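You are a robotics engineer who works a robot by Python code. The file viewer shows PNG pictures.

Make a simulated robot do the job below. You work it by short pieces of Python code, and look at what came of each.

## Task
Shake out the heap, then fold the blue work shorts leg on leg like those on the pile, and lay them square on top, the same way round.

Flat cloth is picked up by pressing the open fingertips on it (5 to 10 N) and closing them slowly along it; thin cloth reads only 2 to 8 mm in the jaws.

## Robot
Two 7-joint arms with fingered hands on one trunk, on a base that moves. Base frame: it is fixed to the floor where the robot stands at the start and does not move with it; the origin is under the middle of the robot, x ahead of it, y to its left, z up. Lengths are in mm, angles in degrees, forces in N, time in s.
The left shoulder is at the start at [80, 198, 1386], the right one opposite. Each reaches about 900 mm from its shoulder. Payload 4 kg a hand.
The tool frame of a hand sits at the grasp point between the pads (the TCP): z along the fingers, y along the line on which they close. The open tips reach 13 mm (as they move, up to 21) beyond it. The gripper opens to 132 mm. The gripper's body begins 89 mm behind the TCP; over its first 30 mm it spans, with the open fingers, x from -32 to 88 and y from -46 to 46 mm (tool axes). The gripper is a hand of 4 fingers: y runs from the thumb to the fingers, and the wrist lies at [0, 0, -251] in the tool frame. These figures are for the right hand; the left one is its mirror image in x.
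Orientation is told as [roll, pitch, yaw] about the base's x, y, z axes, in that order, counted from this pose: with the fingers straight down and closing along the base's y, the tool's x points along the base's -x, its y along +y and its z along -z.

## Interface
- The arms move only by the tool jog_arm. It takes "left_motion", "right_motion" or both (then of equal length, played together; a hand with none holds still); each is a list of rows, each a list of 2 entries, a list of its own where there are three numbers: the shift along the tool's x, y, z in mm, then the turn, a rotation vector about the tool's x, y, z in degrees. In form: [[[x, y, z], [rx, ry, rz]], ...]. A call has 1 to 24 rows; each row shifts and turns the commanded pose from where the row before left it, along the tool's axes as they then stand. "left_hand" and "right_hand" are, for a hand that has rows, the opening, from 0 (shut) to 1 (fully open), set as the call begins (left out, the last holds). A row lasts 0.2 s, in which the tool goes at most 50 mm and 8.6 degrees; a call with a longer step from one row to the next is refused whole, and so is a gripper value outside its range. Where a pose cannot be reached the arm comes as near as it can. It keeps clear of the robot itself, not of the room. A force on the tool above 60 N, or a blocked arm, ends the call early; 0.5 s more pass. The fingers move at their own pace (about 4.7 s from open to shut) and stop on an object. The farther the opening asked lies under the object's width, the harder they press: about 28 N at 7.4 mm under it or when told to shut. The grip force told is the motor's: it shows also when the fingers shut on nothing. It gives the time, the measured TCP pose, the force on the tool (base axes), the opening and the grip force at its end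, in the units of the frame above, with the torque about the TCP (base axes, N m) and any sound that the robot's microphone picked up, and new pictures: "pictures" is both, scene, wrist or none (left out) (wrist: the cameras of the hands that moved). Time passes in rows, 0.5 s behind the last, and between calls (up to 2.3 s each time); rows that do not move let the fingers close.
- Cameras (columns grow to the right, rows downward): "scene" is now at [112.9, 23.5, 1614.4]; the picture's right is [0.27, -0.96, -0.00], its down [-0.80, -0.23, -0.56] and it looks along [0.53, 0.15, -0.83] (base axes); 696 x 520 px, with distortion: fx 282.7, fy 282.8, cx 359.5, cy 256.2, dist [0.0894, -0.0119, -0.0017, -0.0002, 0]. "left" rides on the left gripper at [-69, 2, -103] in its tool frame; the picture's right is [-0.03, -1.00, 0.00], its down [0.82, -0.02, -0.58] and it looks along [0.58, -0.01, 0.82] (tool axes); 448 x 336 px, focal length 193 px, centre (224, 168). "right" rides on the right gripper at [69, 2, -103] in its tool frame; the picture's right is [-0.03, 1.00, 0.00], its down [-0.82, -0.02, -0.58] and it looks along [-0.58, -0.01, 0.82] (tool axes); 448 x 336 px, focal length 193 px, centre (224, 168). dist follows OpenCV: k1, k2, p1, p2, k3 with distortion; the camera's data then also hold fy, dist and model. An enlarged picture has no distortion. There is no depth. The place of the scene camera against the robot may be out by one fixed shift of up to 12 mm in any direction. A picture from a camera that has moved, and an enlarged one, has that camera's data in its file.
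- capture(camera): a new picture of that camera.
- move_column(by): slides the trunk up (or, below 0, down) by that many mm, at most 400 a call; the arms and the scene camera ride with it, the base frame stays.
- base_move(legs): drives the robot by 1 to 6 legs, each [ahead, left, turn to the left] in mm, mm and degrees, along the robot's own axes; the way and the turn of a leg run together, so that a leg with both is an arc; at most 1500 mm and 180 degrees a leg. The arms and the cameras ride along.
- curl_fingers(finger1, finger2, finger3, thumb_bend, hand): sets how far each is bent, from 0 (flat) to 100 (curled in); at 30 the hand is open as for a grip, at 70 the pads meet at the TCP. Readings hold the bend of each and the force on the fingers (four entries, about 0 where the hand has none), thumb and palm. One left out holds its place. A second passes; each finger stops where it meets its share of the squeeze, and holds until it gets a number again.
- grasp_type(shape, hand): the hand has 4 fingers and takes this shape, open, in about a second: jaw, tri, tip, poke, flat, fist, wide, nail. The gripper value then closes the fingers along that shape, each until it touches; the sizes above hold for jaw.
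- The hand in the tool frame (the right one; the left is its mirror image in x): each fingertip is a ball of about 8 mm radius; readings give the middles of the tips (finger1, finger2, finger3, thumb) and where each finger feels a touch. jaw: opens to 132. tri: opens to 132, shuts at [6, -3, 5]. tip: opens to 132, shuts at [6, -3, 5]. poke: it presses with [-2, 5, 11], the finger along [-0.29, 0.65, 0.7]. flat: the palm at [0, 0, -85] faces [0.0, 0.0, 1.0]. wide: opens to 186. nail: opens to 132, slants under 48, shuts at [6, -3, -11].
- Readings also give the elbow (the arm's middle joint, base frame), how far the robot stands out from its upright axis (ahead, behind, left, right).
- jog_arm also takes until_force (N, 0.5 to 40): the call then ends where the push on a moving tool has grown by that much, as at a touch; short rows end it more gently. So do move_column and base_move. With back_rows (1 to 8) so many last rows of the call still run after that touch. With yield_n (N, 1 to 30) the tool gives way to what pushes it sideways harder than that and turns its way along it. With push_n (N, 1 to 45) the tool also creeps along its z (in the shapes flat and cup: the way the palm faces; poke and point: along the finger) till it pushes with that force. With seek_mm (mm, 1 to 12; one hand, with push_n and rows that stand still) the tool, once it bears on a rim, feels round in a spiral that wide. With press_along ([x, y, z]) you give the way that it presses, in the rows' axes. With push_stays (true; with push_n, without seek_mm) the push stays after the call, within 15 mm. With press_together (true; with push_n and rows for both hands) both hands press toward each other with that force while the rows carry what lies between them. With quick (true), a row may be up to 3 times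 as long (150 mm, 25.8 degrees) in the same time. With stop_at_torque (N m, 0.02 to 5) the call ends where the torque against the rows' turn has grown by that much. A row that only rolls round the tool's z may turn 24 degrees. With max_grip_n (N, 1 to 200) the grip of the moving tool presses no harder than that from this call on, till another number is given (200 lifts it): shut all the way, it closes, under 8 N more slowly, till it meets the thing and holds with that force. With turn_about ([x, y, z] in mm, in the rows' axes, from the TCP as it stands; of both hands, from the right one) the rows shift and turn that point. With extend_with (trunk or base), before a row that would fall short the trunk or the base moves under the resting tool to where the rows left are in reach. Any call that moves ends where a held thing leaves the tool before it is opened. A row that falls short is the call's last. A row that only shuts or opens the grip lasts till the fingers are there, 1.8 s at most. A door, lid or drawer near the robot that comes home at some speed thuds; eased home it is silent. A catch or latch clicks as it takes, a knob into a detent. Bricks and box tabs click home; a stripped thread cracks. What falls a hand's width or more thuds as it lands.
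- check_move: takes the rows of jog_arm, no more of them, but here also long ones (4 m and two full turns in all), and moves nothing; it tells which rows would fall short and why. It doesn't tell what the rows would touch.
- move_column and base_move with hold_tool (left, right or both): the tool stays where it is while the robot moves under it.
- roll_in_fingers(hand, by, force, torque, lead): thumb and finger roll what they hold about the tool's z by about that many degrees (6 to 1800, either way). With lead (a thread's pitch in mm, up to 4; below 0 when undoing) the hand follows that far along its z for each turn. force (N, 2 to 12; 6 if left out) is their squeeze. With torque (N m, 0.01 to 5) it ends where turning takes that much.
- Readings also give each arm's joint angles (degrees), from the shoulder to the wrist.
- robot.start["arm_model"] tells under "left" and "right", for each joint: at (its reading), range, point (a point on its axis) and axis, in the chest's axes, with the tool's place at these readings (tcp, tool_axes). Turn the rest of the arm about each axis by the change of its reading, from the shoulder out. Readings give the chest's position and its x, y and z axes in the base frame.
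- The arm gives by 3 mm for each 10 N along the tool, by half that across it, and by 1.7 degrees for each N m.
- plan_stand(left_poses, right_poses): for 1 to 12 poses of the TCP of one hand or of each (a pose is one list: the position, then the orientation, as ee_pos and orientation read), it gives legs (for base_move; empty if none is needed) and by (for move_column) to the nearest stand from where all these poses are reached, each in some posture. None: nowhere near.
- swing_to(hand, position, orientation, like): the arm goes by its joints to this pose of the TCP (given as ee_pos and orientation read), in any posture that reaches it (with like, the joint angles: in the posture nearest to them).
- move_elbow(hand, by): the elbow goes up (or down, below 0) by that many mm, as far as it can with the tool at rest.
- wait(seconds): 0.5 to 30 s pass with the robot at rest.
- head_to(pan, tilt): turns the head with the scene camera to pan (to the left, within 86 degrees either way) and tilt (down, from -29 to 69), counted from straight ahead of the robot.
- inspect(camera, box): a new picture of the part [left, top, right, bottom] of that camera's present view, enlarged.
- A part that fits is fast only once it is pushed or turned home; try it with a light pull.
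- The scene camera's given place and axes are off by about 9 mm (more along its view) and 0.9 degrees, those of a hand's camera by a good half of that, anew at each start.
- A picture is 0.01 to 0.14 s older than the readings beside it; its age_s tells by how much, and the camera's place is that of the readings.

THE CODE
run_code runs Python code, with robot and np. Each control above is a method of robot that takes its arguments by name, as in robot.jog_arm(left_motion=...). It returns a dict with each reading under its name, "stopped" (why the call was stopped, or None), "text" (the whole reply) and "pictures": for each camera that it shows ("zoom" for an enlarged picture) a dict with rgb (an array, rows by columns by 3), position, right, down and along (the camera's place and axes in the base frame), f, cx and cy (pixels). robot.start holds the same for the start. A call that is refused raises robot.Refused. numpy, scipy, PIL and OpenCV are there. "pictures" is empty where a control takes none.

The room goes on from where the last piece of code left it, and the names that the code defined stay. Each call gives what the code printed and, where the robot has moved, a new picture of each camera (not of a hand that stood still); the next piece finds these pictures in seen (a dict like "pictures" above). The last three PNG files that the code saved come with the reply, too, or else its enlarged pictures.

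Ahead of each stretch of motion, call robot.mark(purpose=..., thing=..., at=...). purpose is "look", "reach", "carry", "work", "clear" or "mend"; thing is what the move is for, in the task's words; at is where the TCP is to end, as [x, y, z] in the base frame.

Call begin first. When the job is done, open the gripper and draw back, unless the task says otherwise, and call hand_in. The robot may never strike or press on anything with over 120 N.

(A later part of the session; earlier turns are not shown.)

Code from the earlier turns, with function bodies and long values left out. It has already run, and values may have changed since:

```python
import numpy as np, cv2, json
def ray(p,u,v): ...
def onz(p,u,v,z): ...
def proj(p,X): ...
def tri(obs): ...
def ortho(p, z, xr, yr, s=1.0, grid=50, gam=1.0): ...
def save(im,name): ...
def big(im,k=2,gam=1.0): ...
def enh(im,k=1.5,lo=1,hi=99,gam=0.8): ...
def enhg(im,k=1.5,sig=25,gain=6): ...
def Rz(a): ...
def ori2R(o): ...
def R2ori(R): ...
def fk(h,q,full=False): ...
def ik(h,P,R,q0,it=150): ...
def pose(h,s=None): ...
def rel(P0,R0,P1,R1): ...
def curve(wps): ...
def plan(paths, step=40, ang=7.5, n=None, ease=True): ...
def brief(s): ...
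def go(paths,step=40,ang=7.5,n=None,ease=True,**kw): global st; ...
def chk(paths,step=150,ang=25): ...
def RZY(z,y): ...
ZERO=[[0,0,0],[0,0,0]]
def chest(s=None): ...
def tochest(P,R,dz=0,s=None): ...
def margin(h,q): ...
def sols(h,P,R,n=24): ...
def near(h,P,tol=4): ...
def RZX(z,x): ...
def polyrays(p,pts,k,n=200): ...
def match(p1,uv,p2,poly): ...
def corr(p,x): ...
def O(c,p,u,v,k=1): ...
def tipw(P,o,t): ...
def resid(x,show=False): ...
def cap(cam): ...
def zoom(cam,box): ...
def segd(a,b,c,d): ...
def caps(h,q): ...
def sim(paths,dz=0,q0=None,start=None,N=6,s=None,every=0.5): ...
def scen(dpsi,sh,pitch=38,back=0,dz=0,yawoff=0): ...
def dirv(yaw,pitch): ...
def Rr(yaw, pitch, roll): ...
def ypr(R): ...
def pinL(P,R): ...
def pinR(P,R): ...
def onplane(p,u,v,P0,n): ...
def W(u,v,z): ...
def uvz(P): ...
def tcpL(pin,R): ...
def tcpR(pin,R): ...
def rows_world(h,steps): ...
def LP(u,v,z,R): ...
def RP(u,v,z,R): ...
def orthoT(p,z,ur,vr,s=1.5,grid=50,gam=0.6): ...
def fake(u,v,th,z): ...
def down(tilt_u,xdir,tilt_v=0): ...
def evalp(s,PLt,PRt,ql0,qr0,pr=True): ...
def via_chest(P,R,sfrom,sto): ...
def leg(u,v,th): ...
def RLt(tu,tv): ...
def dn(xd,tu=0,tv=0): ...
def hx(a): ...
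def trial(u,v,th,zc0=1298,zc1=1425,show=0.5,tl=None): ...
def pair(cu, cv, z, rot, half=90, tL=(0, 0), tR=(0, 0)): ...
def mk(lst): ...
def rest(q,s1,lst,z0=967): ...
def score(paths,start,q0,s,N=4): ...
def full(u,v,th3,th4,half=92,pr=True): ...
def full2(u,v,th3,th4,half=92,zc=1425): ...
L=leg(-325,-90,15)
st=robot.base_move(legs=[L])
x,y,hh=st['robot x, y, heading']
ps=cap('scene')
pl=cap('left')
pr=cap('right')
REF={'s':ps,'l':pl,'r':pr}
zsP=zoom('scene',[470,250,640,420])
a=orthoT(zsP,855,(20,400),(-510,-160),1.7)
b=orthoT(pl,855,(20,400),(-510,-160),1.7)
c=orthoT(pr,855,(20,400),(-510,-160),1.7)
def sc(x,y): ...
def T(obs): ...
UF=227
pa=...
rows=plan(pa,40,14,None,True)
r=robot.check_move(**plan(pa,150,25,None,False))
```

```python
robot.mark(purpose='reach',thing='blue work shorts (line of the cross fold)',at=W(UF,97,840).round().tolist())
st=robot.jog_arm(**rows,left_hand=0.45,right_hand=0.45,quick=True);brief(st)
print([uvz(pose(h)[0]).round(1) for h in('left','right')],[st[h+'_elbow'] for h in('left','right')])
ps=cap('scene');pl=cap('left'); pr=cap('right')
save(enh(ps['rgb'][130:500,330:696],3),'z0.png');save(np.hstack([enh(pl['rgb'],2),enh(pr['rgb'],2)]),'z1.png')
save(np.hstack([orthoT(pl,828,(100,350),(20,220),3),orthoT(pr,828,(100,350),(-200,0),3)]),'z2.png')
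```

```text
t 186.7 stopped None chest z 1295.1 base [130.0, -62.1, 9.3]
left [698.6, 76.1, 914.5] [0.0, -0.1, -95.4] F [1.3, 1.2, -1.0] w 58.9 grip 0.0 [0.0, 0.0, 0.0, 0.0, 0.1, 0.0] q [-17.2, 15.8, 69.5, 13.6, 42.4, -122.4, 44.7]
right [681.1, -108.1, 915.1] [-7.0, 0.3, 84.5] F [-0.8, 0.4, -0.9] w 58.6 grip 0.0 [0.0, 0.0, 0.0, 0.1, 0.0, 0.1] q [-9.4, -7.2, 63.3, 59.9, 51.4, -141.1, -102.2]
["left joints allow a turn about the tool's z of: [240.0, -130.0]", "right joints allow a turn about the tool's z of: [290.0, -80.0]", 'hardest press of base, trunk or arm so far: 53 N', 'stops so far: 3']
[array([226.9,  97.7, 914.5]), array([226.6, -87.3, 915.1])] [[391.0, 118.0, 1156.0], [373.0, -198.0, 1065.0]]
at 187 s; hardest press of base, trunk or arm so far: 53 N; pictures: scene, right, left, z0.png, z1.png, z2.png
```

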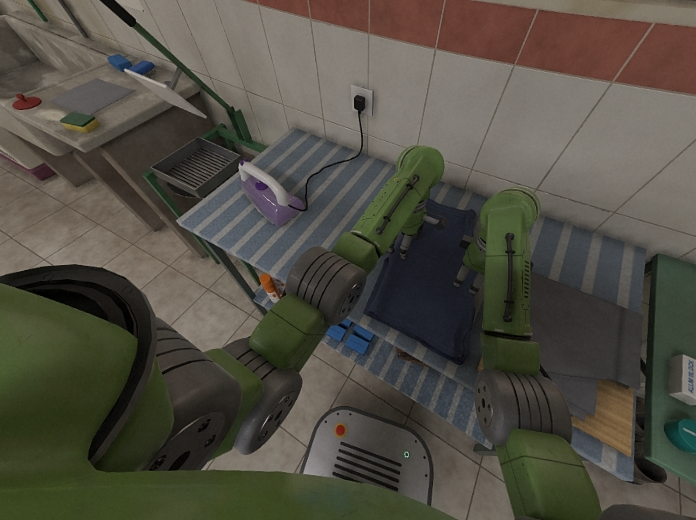

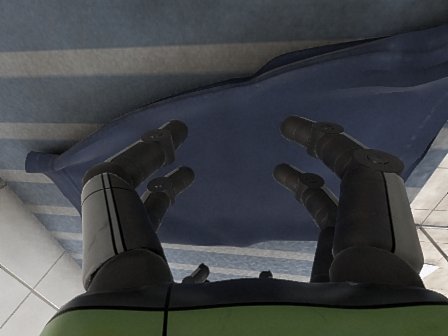

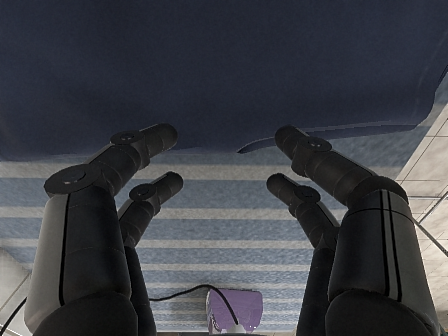

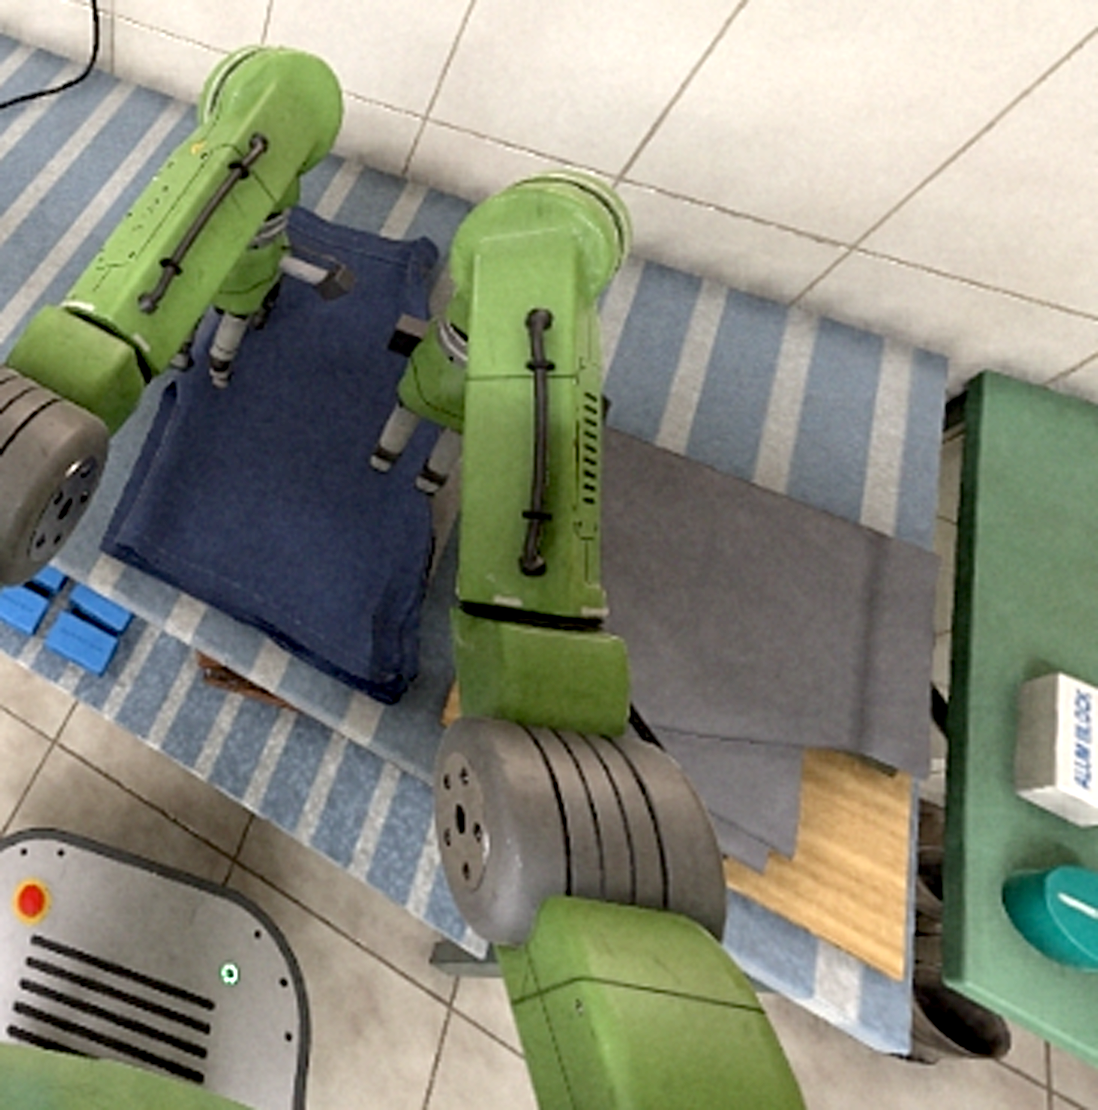

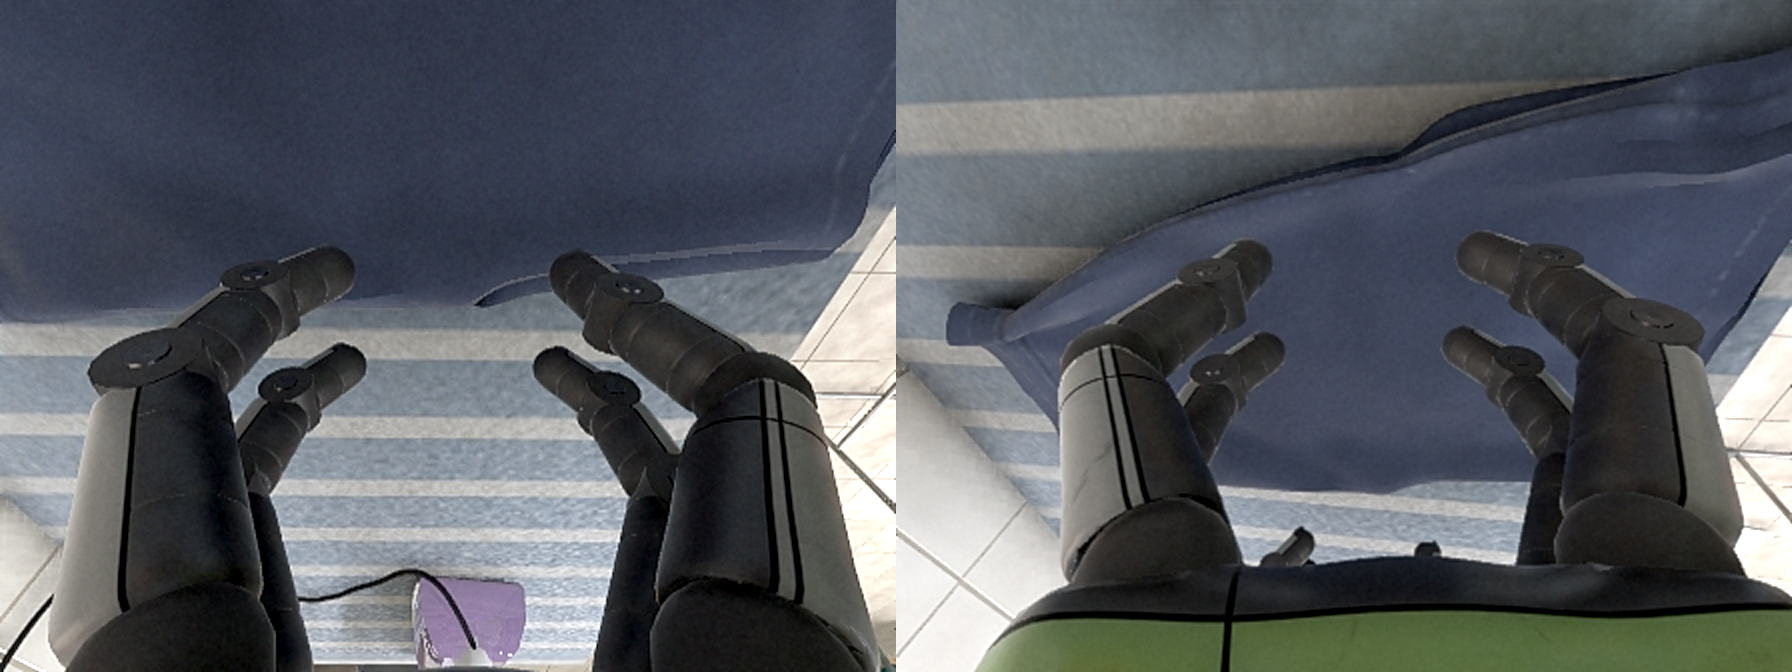

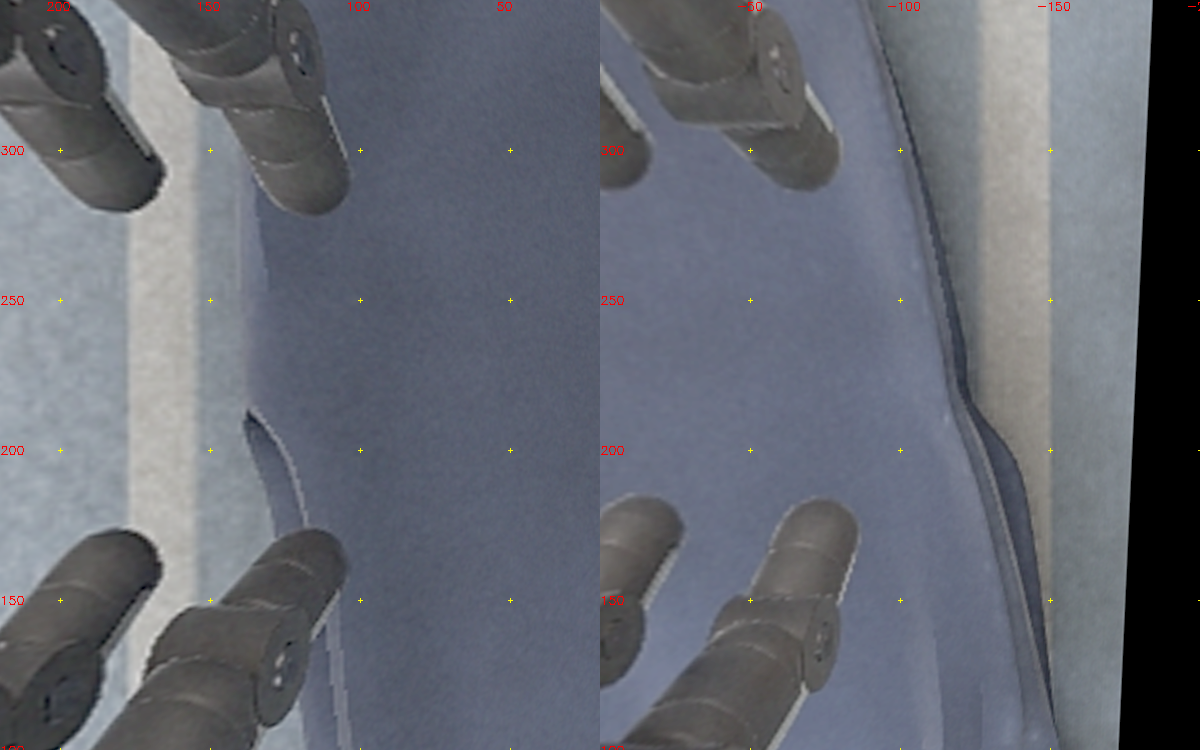

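```python
go({'left':[(W(UF,93,846),dn(hx(90)))],'right':[(W(UF,-86,846),dn(hx(270)))]},step=25)
st=robot.jog_arm(left_motion=[ZERO]*3,right_motion=[ZERO]*3,push_n=8);brief(st)
print([uvz(pose(h)[0]).round(1) for h in('left','right')])
pl=cap('left'); pr=cap('right')
save(np.hstack([enh(pl['rgb'],2),enh(pr['rgb'],2)]),'z1.png')
```

```text
t 188.0 stopped None chest z 1295.1 base [130.0, -62.1, 9.3]
left [698.3, 70.8, 846.9] [0.0, -0.1, -95.4] F [0.5, -0.2, 0.0] w 58.9 grip 0.0 [0.0, 0.1, 0.0, 0.0, 0.0, 0.1] q [-17.8, 15.8, 59.8, 16.1, 36.5, -111.7, 39.3]
right [682.1, -106.5, 846.2] [-0.2, -0.4, 84.7] F [0.9, 1.9, -0.1] w 58.6 grip 0.0 [0.0, 0.0, 0.1, 0.0, 0.0, 0.0] q [-7.7, -0.6, 52.5, 53.7, 49.2, -132.9, -108.6]
["left joints allow a turn about the tool's z of: [220.0, -130.0]", "right joints allow a turn about the tool's z of: [290.0, -70.0]", 'hardest press of base, trunk or arm so far: 53 N', 'stops so far: 3']
t 189.1 stopped None chest z 1295.3 base [130.0, -62.1, 9.3]
left [698.2, 70.8, 837.7] [0.1, -0.1, -95.4] F [-0.4, 0.0, 2.3] w 58.9 grip 0.0 [0.0, 0.0, 0.0, 0.0, 0.1, 0.1] q [-17.8, 16.2, 58.0, 16.3, 35.6, -110.0, 38.5]
right [682.2, -106.4, 838.9] [-0.2, -0.3, 84.7] F [0.6, 0.3, 6.7] w 59.5 grip 0.0 [0.0, 0.0, 0.0, 0.0, 0.0, 0.0] q [-7.7, 0.0, 50.9, 53.6, 48.1, -131.3, -109.7]
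["left joints allow a turn about the tool's z of: [220.0, -130.0]", "right joints allow a turn about the tool's z of: [290.0, -70.0]", 'hardest press of base, trunk or arm so far: 53 N', 'stops so far: 3']
[array([227. ,  92.4, 837.7]), array([227.6, -85.6, 838.9])]
at 189 s; hardest press of base, trunk or arm so far: 53 N; pictures: scene, right, left, z1.png
```

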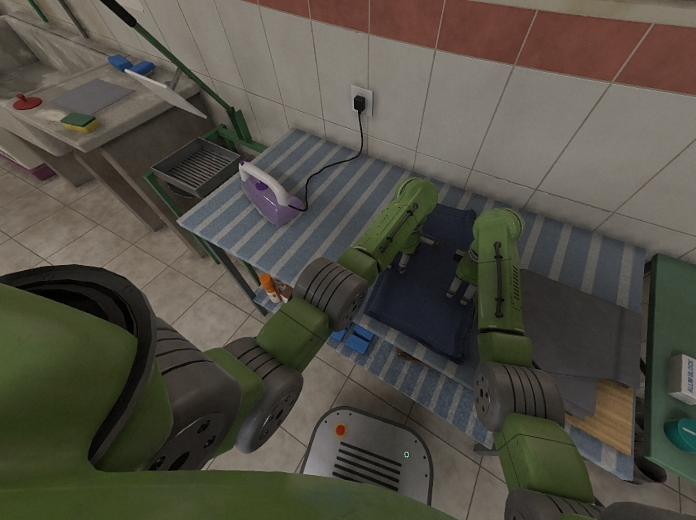

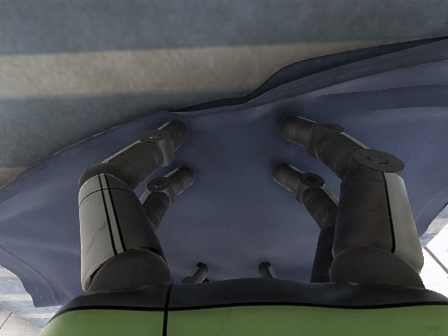

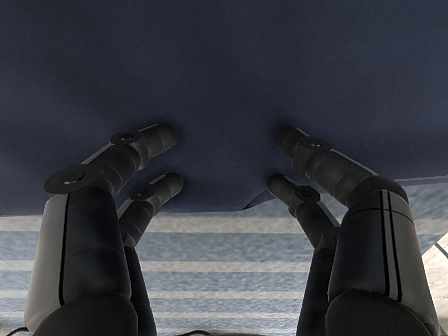

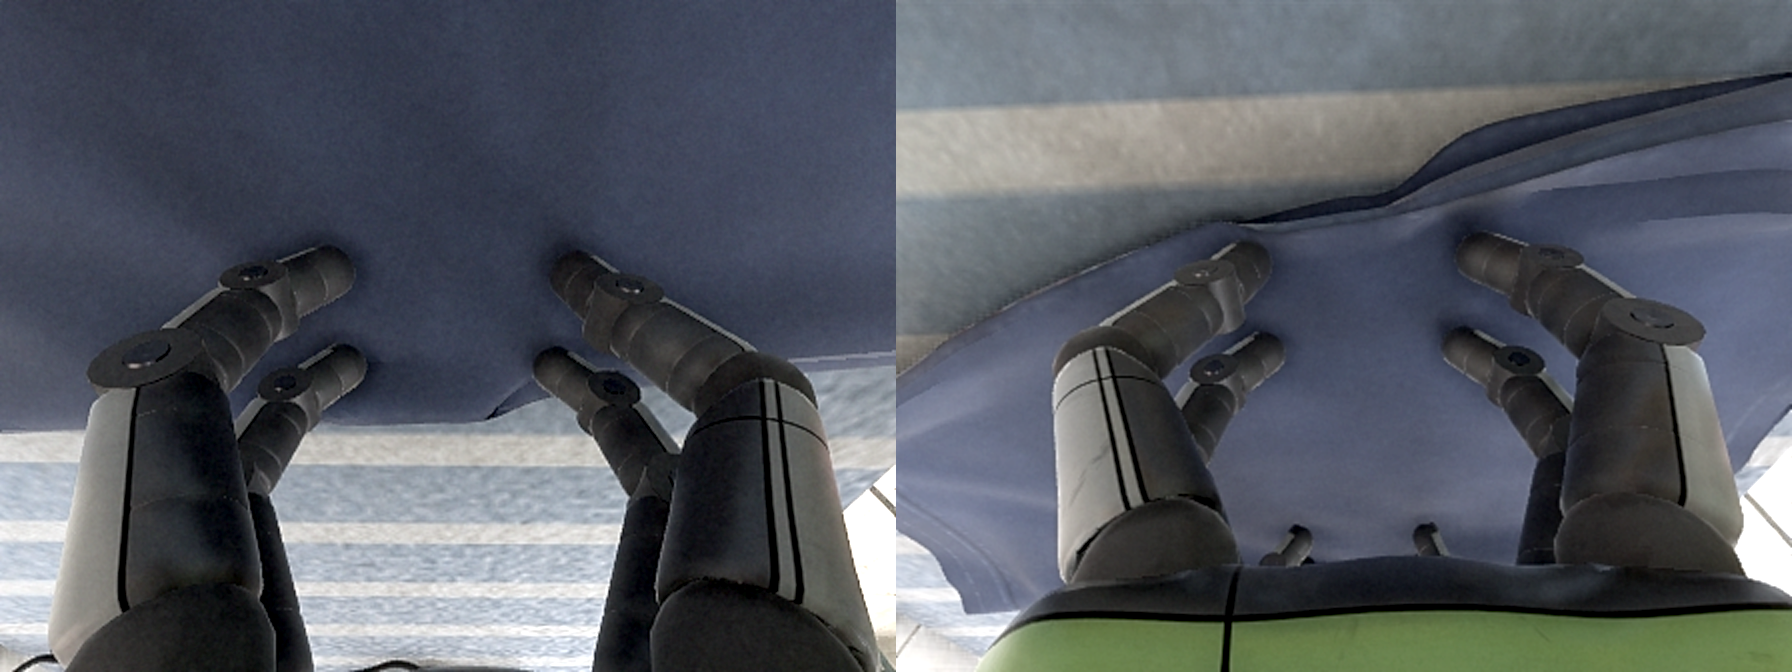

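```python
st=robot.jog_arm(left_motion=[ZERO]*2,right_motion=[ZERO]*2,push_n=8);print(st['left_ft_force'],st['right_ft_force'])
st=robot.jog_arm(left_motion=[ZERO]*6,right_motion=[ZERO]*6,left_hand=0,right_hand=0,push_n=8);brief(st)
def gaps():
    for h in('left','right'):
        t=np.array(st[h+'_fingertips']);print(h,t.tolist(),np.linalg.norm(t[0]-t[3]).round(1),np.linalg.norm(t[1]-t[2]).round(1),uvz(pose(h)[0]).round(1))
gaps()
pl=cap('left'); pr=cap('right');zs=zoom('scene',[350,190,500,370])
save(np.hstack([enh(pl['rgb'],2),enh(pr['rgb'],2)]),'z1.png');save(enh(zs['rgb'],1.5),'z0.png')
zr=zoom('right',[150,60,320,190]);save(enh(zr['rgb'],1.5),'z2.png')
```

```text
[-1.1, -0.2, 7.1] [0.4, -0.2, 7.7]
t 195.0 stopped None chest z 1295.2 base [130.0, -62.1, 9.3]
left [698.9, 70.3, 836.9] [0.4, -0.2, -95.3] F [1.7, 1.5, 8.0] w 4.3 grip 27.9 [0.0, 0.0, 0.1, 0.1, 0.0, 0.0] q [-17.8, 16.5, 57.5, 16.3, 35.4, -109.4, 38.2]
right [682.2, -105.9, 837.8] [-0.2, -0.4, 84.7] F [0.2, 0.5, 7.6] w 0.0 grip 27.8 [0.0, 0.1, 0.1, 0.0, 0.1, 0.0] q [-7.7, 0.3, 50.6, 53.3, 47.9, -130.9, -110.0]
["left joints allow a turn about the tool's z of: [220.0, -130.0]", "right joints allow a turn about the tool's z of: [290.0, -70.0]", 'hardest press of base, trunk or arm so far: 53 N', 'stops so far: 3']
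left [[-18.0, 10.9, 3.6], [17.5, 8.0, 3.7], [18.0, -8.9, 4.8], [-18.1, -6.0, 3.5]] 16.9 16.9 [227.7  91.9 836.9]
right [[17.4, 18.8, 4.0], [-18.2, 14.9, 3.6], [-18.2, -0.7, 3.7], [19.1, 2.4, 3.6]] 16.5 15.6 [227.5 -85.1 837.8]
at 195 s; hardest press of base, trunk or arm so far: 53 N; pictures: scene, right, left, z1.png, z0.png, z2.png
```

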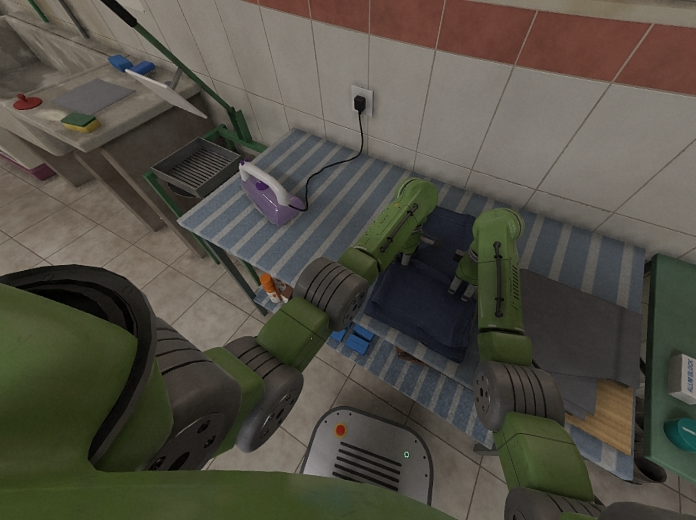

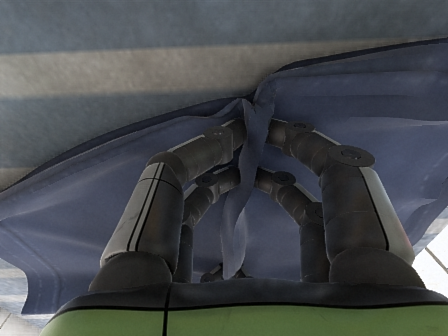

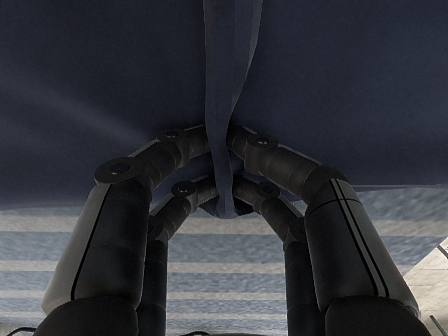

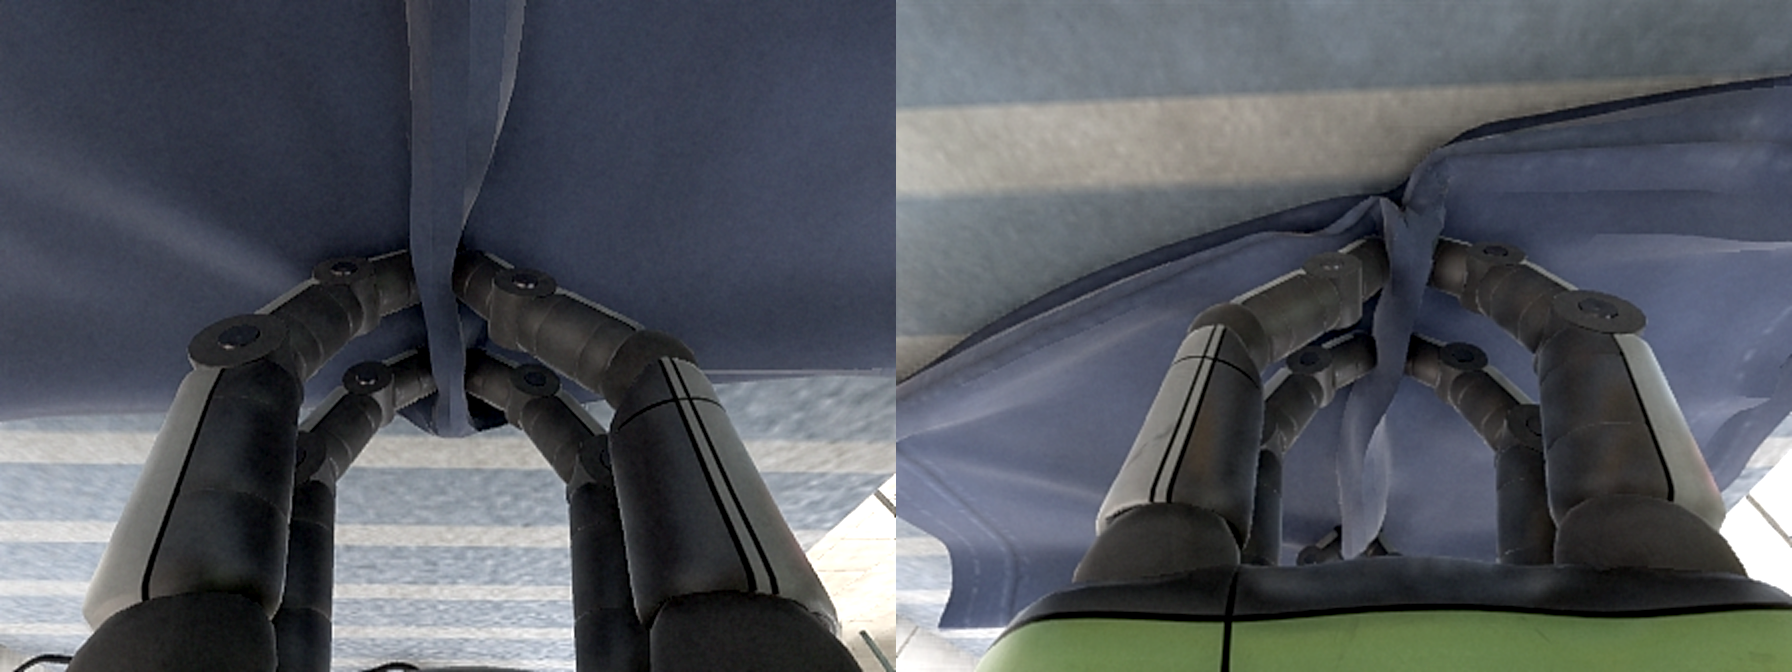

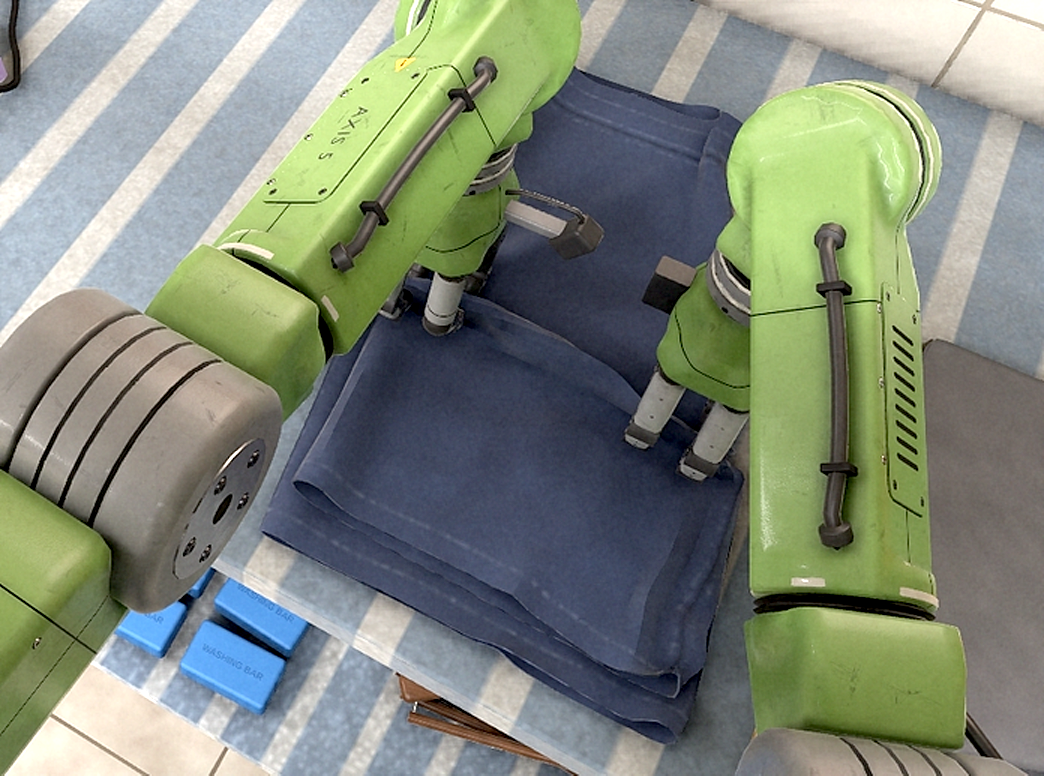

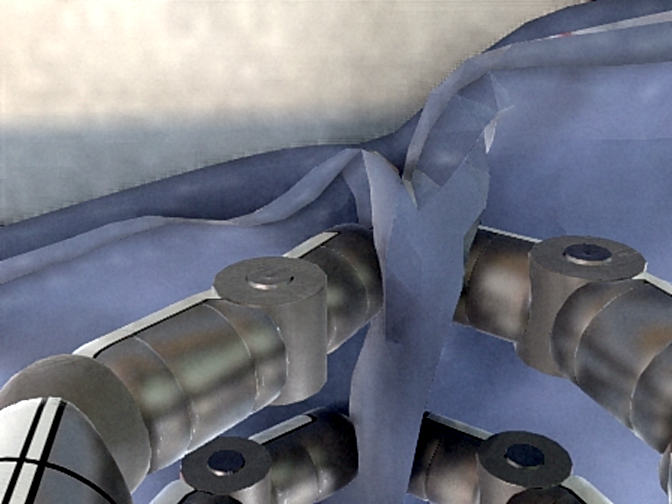

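```python
robot.mark(purpose='mend',thing='blue work shorts (spread the ridge again)',at=pose('right')[0].round().tolist())
st=robot.jog_arm(left_motion=[ZERO]*10,right_motion=[ZERO]*10,left_hand=0.46,right_hand=0.46,push_n=6);brief(st);gaps()
pl=cap('left'); pr=cap('right');zs=zoom('scene',[350,190,500,370])
save(np.hstack([enh(pl['rgb'],2),enh(pr['rgb'],2)]),'z1.png');save(enh(zs['rgb'],1.5),'z0.png')
```

```text
t 198.1 stopped None chest z 1295.1 base [130.0, -62.1, 9.3]
left [698.8, 70.9, 835.9] [0.3, -0.2, -95.4] F [1.9, 2.4, 6.1] w 14.9 grip 0.5 [0.0, 0.1, 0.0, 0.1, 0.0, 0.0] q [-17.7, 16.5, 57.5, 16.3, 35.3, -109.3, 38.1]
right [682.4, -105.9, 837.0] [-0.4, -0.4, 84.7] F [-0.2, -0.5, 6.7] w 15.5 grip 0.3 [0.0, 0.0, 0.0, 0.0, 0.1, 0.0] q [-7.8, 0.1, 50.5, 53.7, 47.5, -130.5, -110.2]
["left joints allow a turn about the tool's z of: [220.0, -130.0]", "right joints allow a turn about the tool's z of: [290.0, -70.0]", 'hardest press of base, trunk or arm so far: 53 N', 'stops so far: 3']
left [[-18.0, 10.9, 3.6], [18.7, 10.8, 4.3], [17.9, -10.6, 4.1], [-17.7, -14.1, 4.4]] 25.0 21.4 [227.6  92.5 835.9]
right [[17.9, 7.7, 2.9], [-17.8, 9.6, 2.8], [-17.3, -10.9, 4.0], [19.1, -14.8, 4.3]] 22.6 20.5 [227.7 -85.  837. ]
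at 198 s; hardest press of base, trunk or arm so far: 53 N; pictures: scene, right, left, z1.png, z0.png
```

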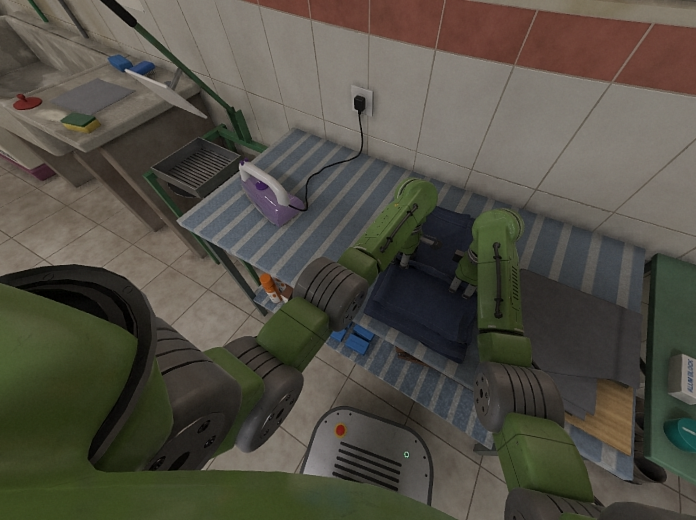

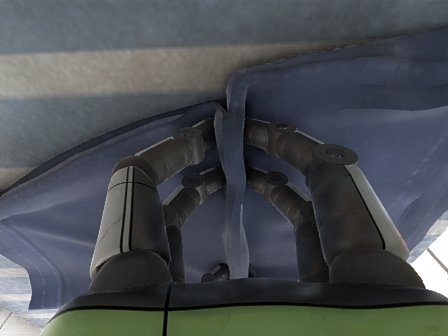

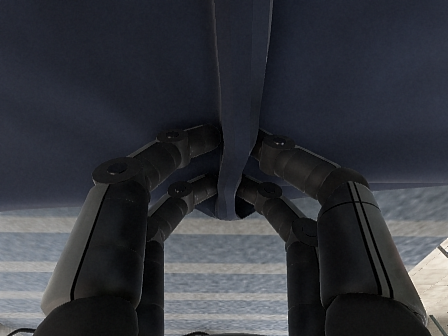

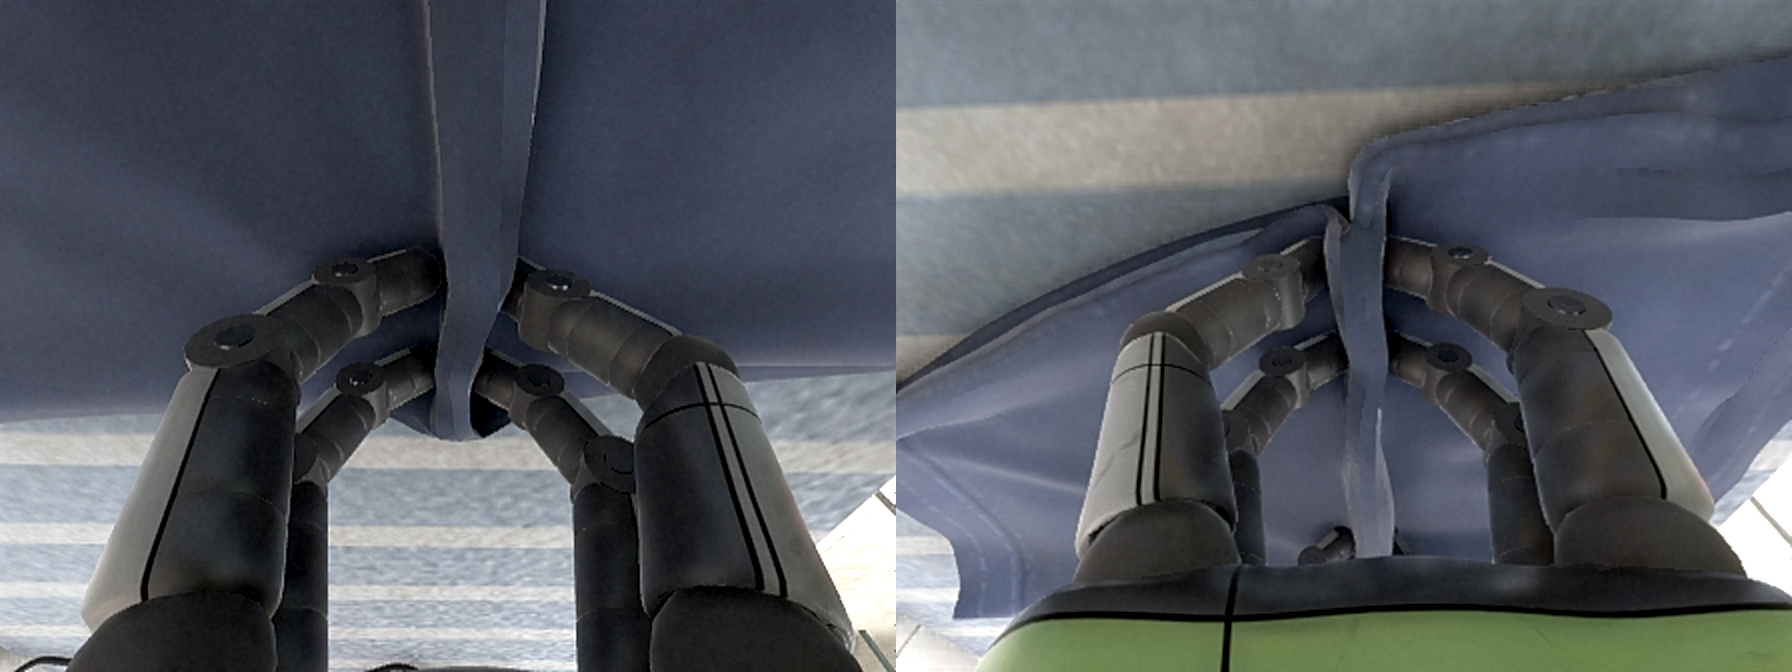

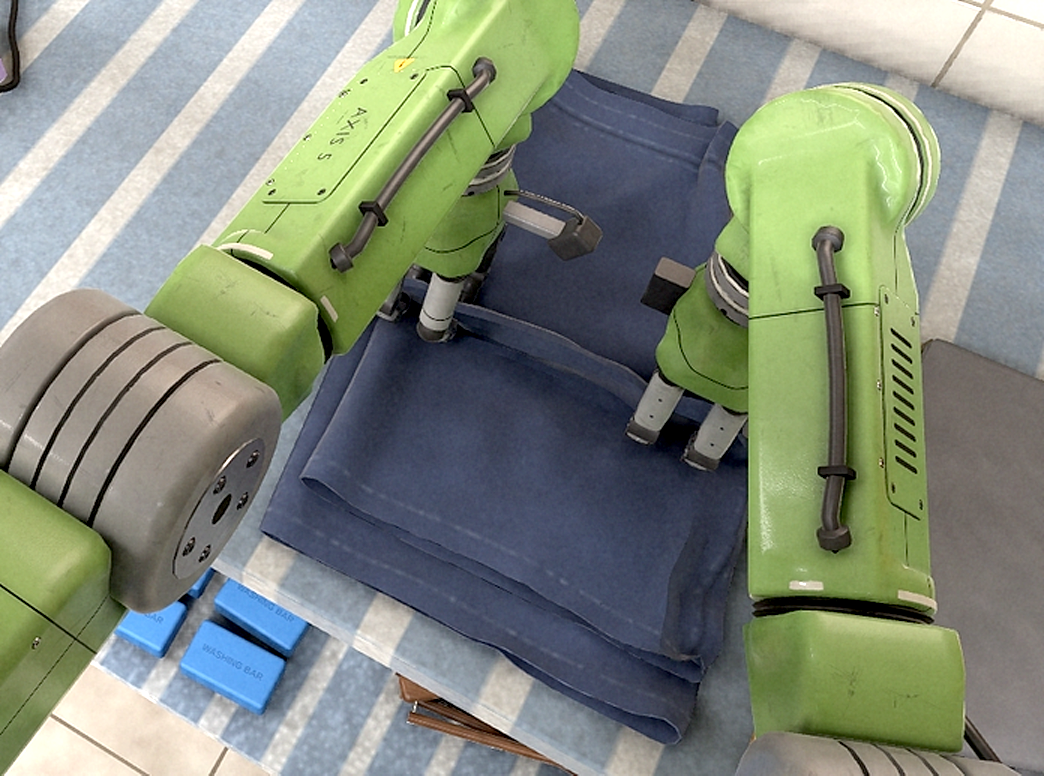

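```python
st=robot.jog_arm(left_motion=[ZERO]*10,right_motion=[ZERO]*10,left_hand=0.5,right_hand=0.5,push_n=2);brief(st);gaps()
pl=cap('left'); pr=cap('right');zs=zoom('scene',[350,190,500,370])
save(np.hstack([enh(pl['rgb'],2),enh(pr['rgb'],2)]),'z1.png');save(enh(zs['rgb'],1.5),'z0.png')
```

```text
t 201.3 stopped None chest z 1295.1 base [130.0, -62.1, 9.3]
left [698.6, 70.9, 836.3] [0.2, -0.1, -95.4] F [1.5, 0.7, 3.7] w 18.9 grip 0.8 [0.0, 0.1, 0.0, 0.0, 0.0, 0.1] q [-17.8, 16.4, 57.8, 16.2, 35.5, -109.6, 38.3]
right [681.8, -106.4, 837.5] [-0.2, -0.3, 84.7] F [-0.3, 1.9, 3.1] w 17.1 grip 0.6 [0.0, 0.0, 0.1, 0.0, 0.0, 0.1] q [-7.7, -0.2, 50.9, 53.7, 47.9, -131.0, -109.9]
["left joints allow a turn about the tool's z of: [220.0, -130.0]", "right joints allow a turn about the tool's z of: [290.0, -70.0]", 'hardest press of base, trunk or arm so far: 53 N', 'stops so far: 3']
left [[-18.3, 13.8, 3.6], [18.8, 12.8, 4.4], [17.5, -13.0, 4.1], [-17.9, -15.8, 3.7]] 29.6 25.8 [227.4  92.5 836.3]
right [[18.2, 11.3, 4.3], [-17.7, 11.8, 3.7], [-17.5, -12.2, 3.6], [18.4, -16.3, 3.8]] 27.6 24.0 [227.2 -85.6 837.5]
at 201 s; hardest press of base, trunk or arm so far: 53 N; pictures: scene, left, z1.png, z0.png
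```

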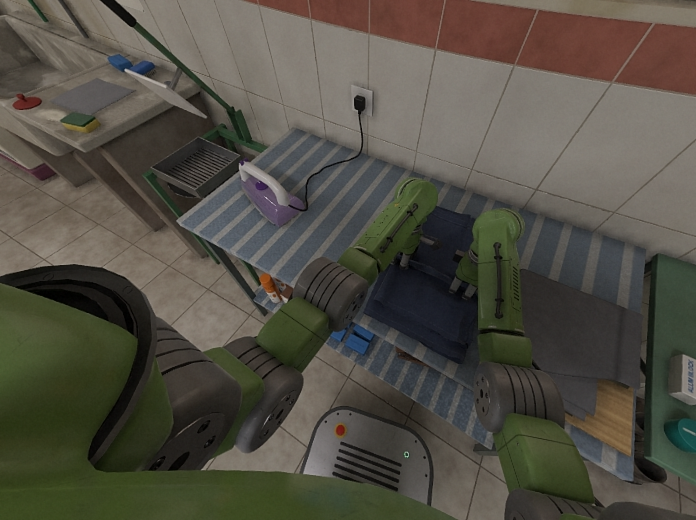

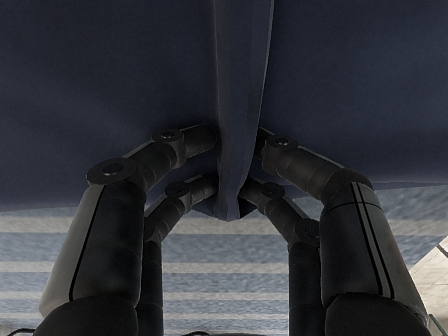

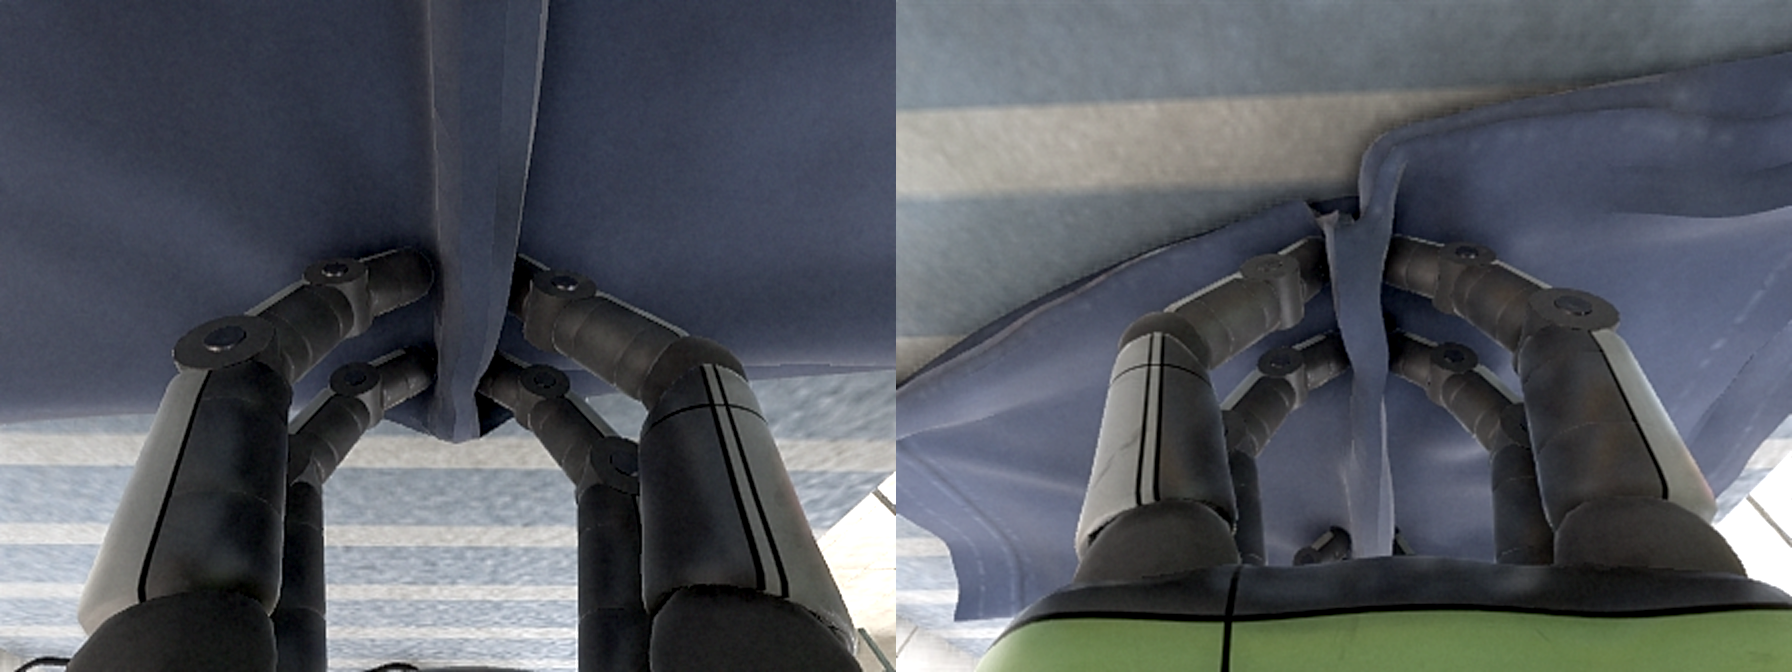

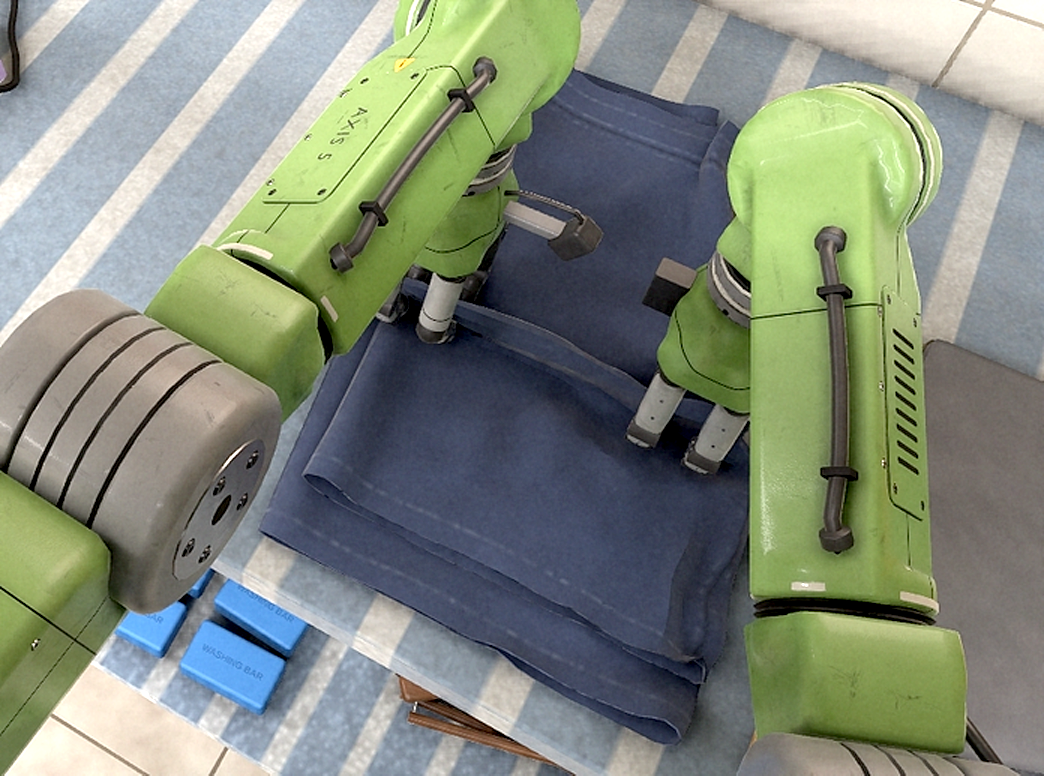

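```python
save(orthoT(zs,828,(0,540),(-190,190),2),'o1.png')
save(np.hstack([orthoT(pr,828,(0,540),(-190,190),1.6),orthoT(pl,828,(0,540),(-190,190),1.6)]),'o2.png')
```

```text
at 201 s; hardest press of base, trunk or arm so far: 53 N; pictures: o1.png, o2.png
```

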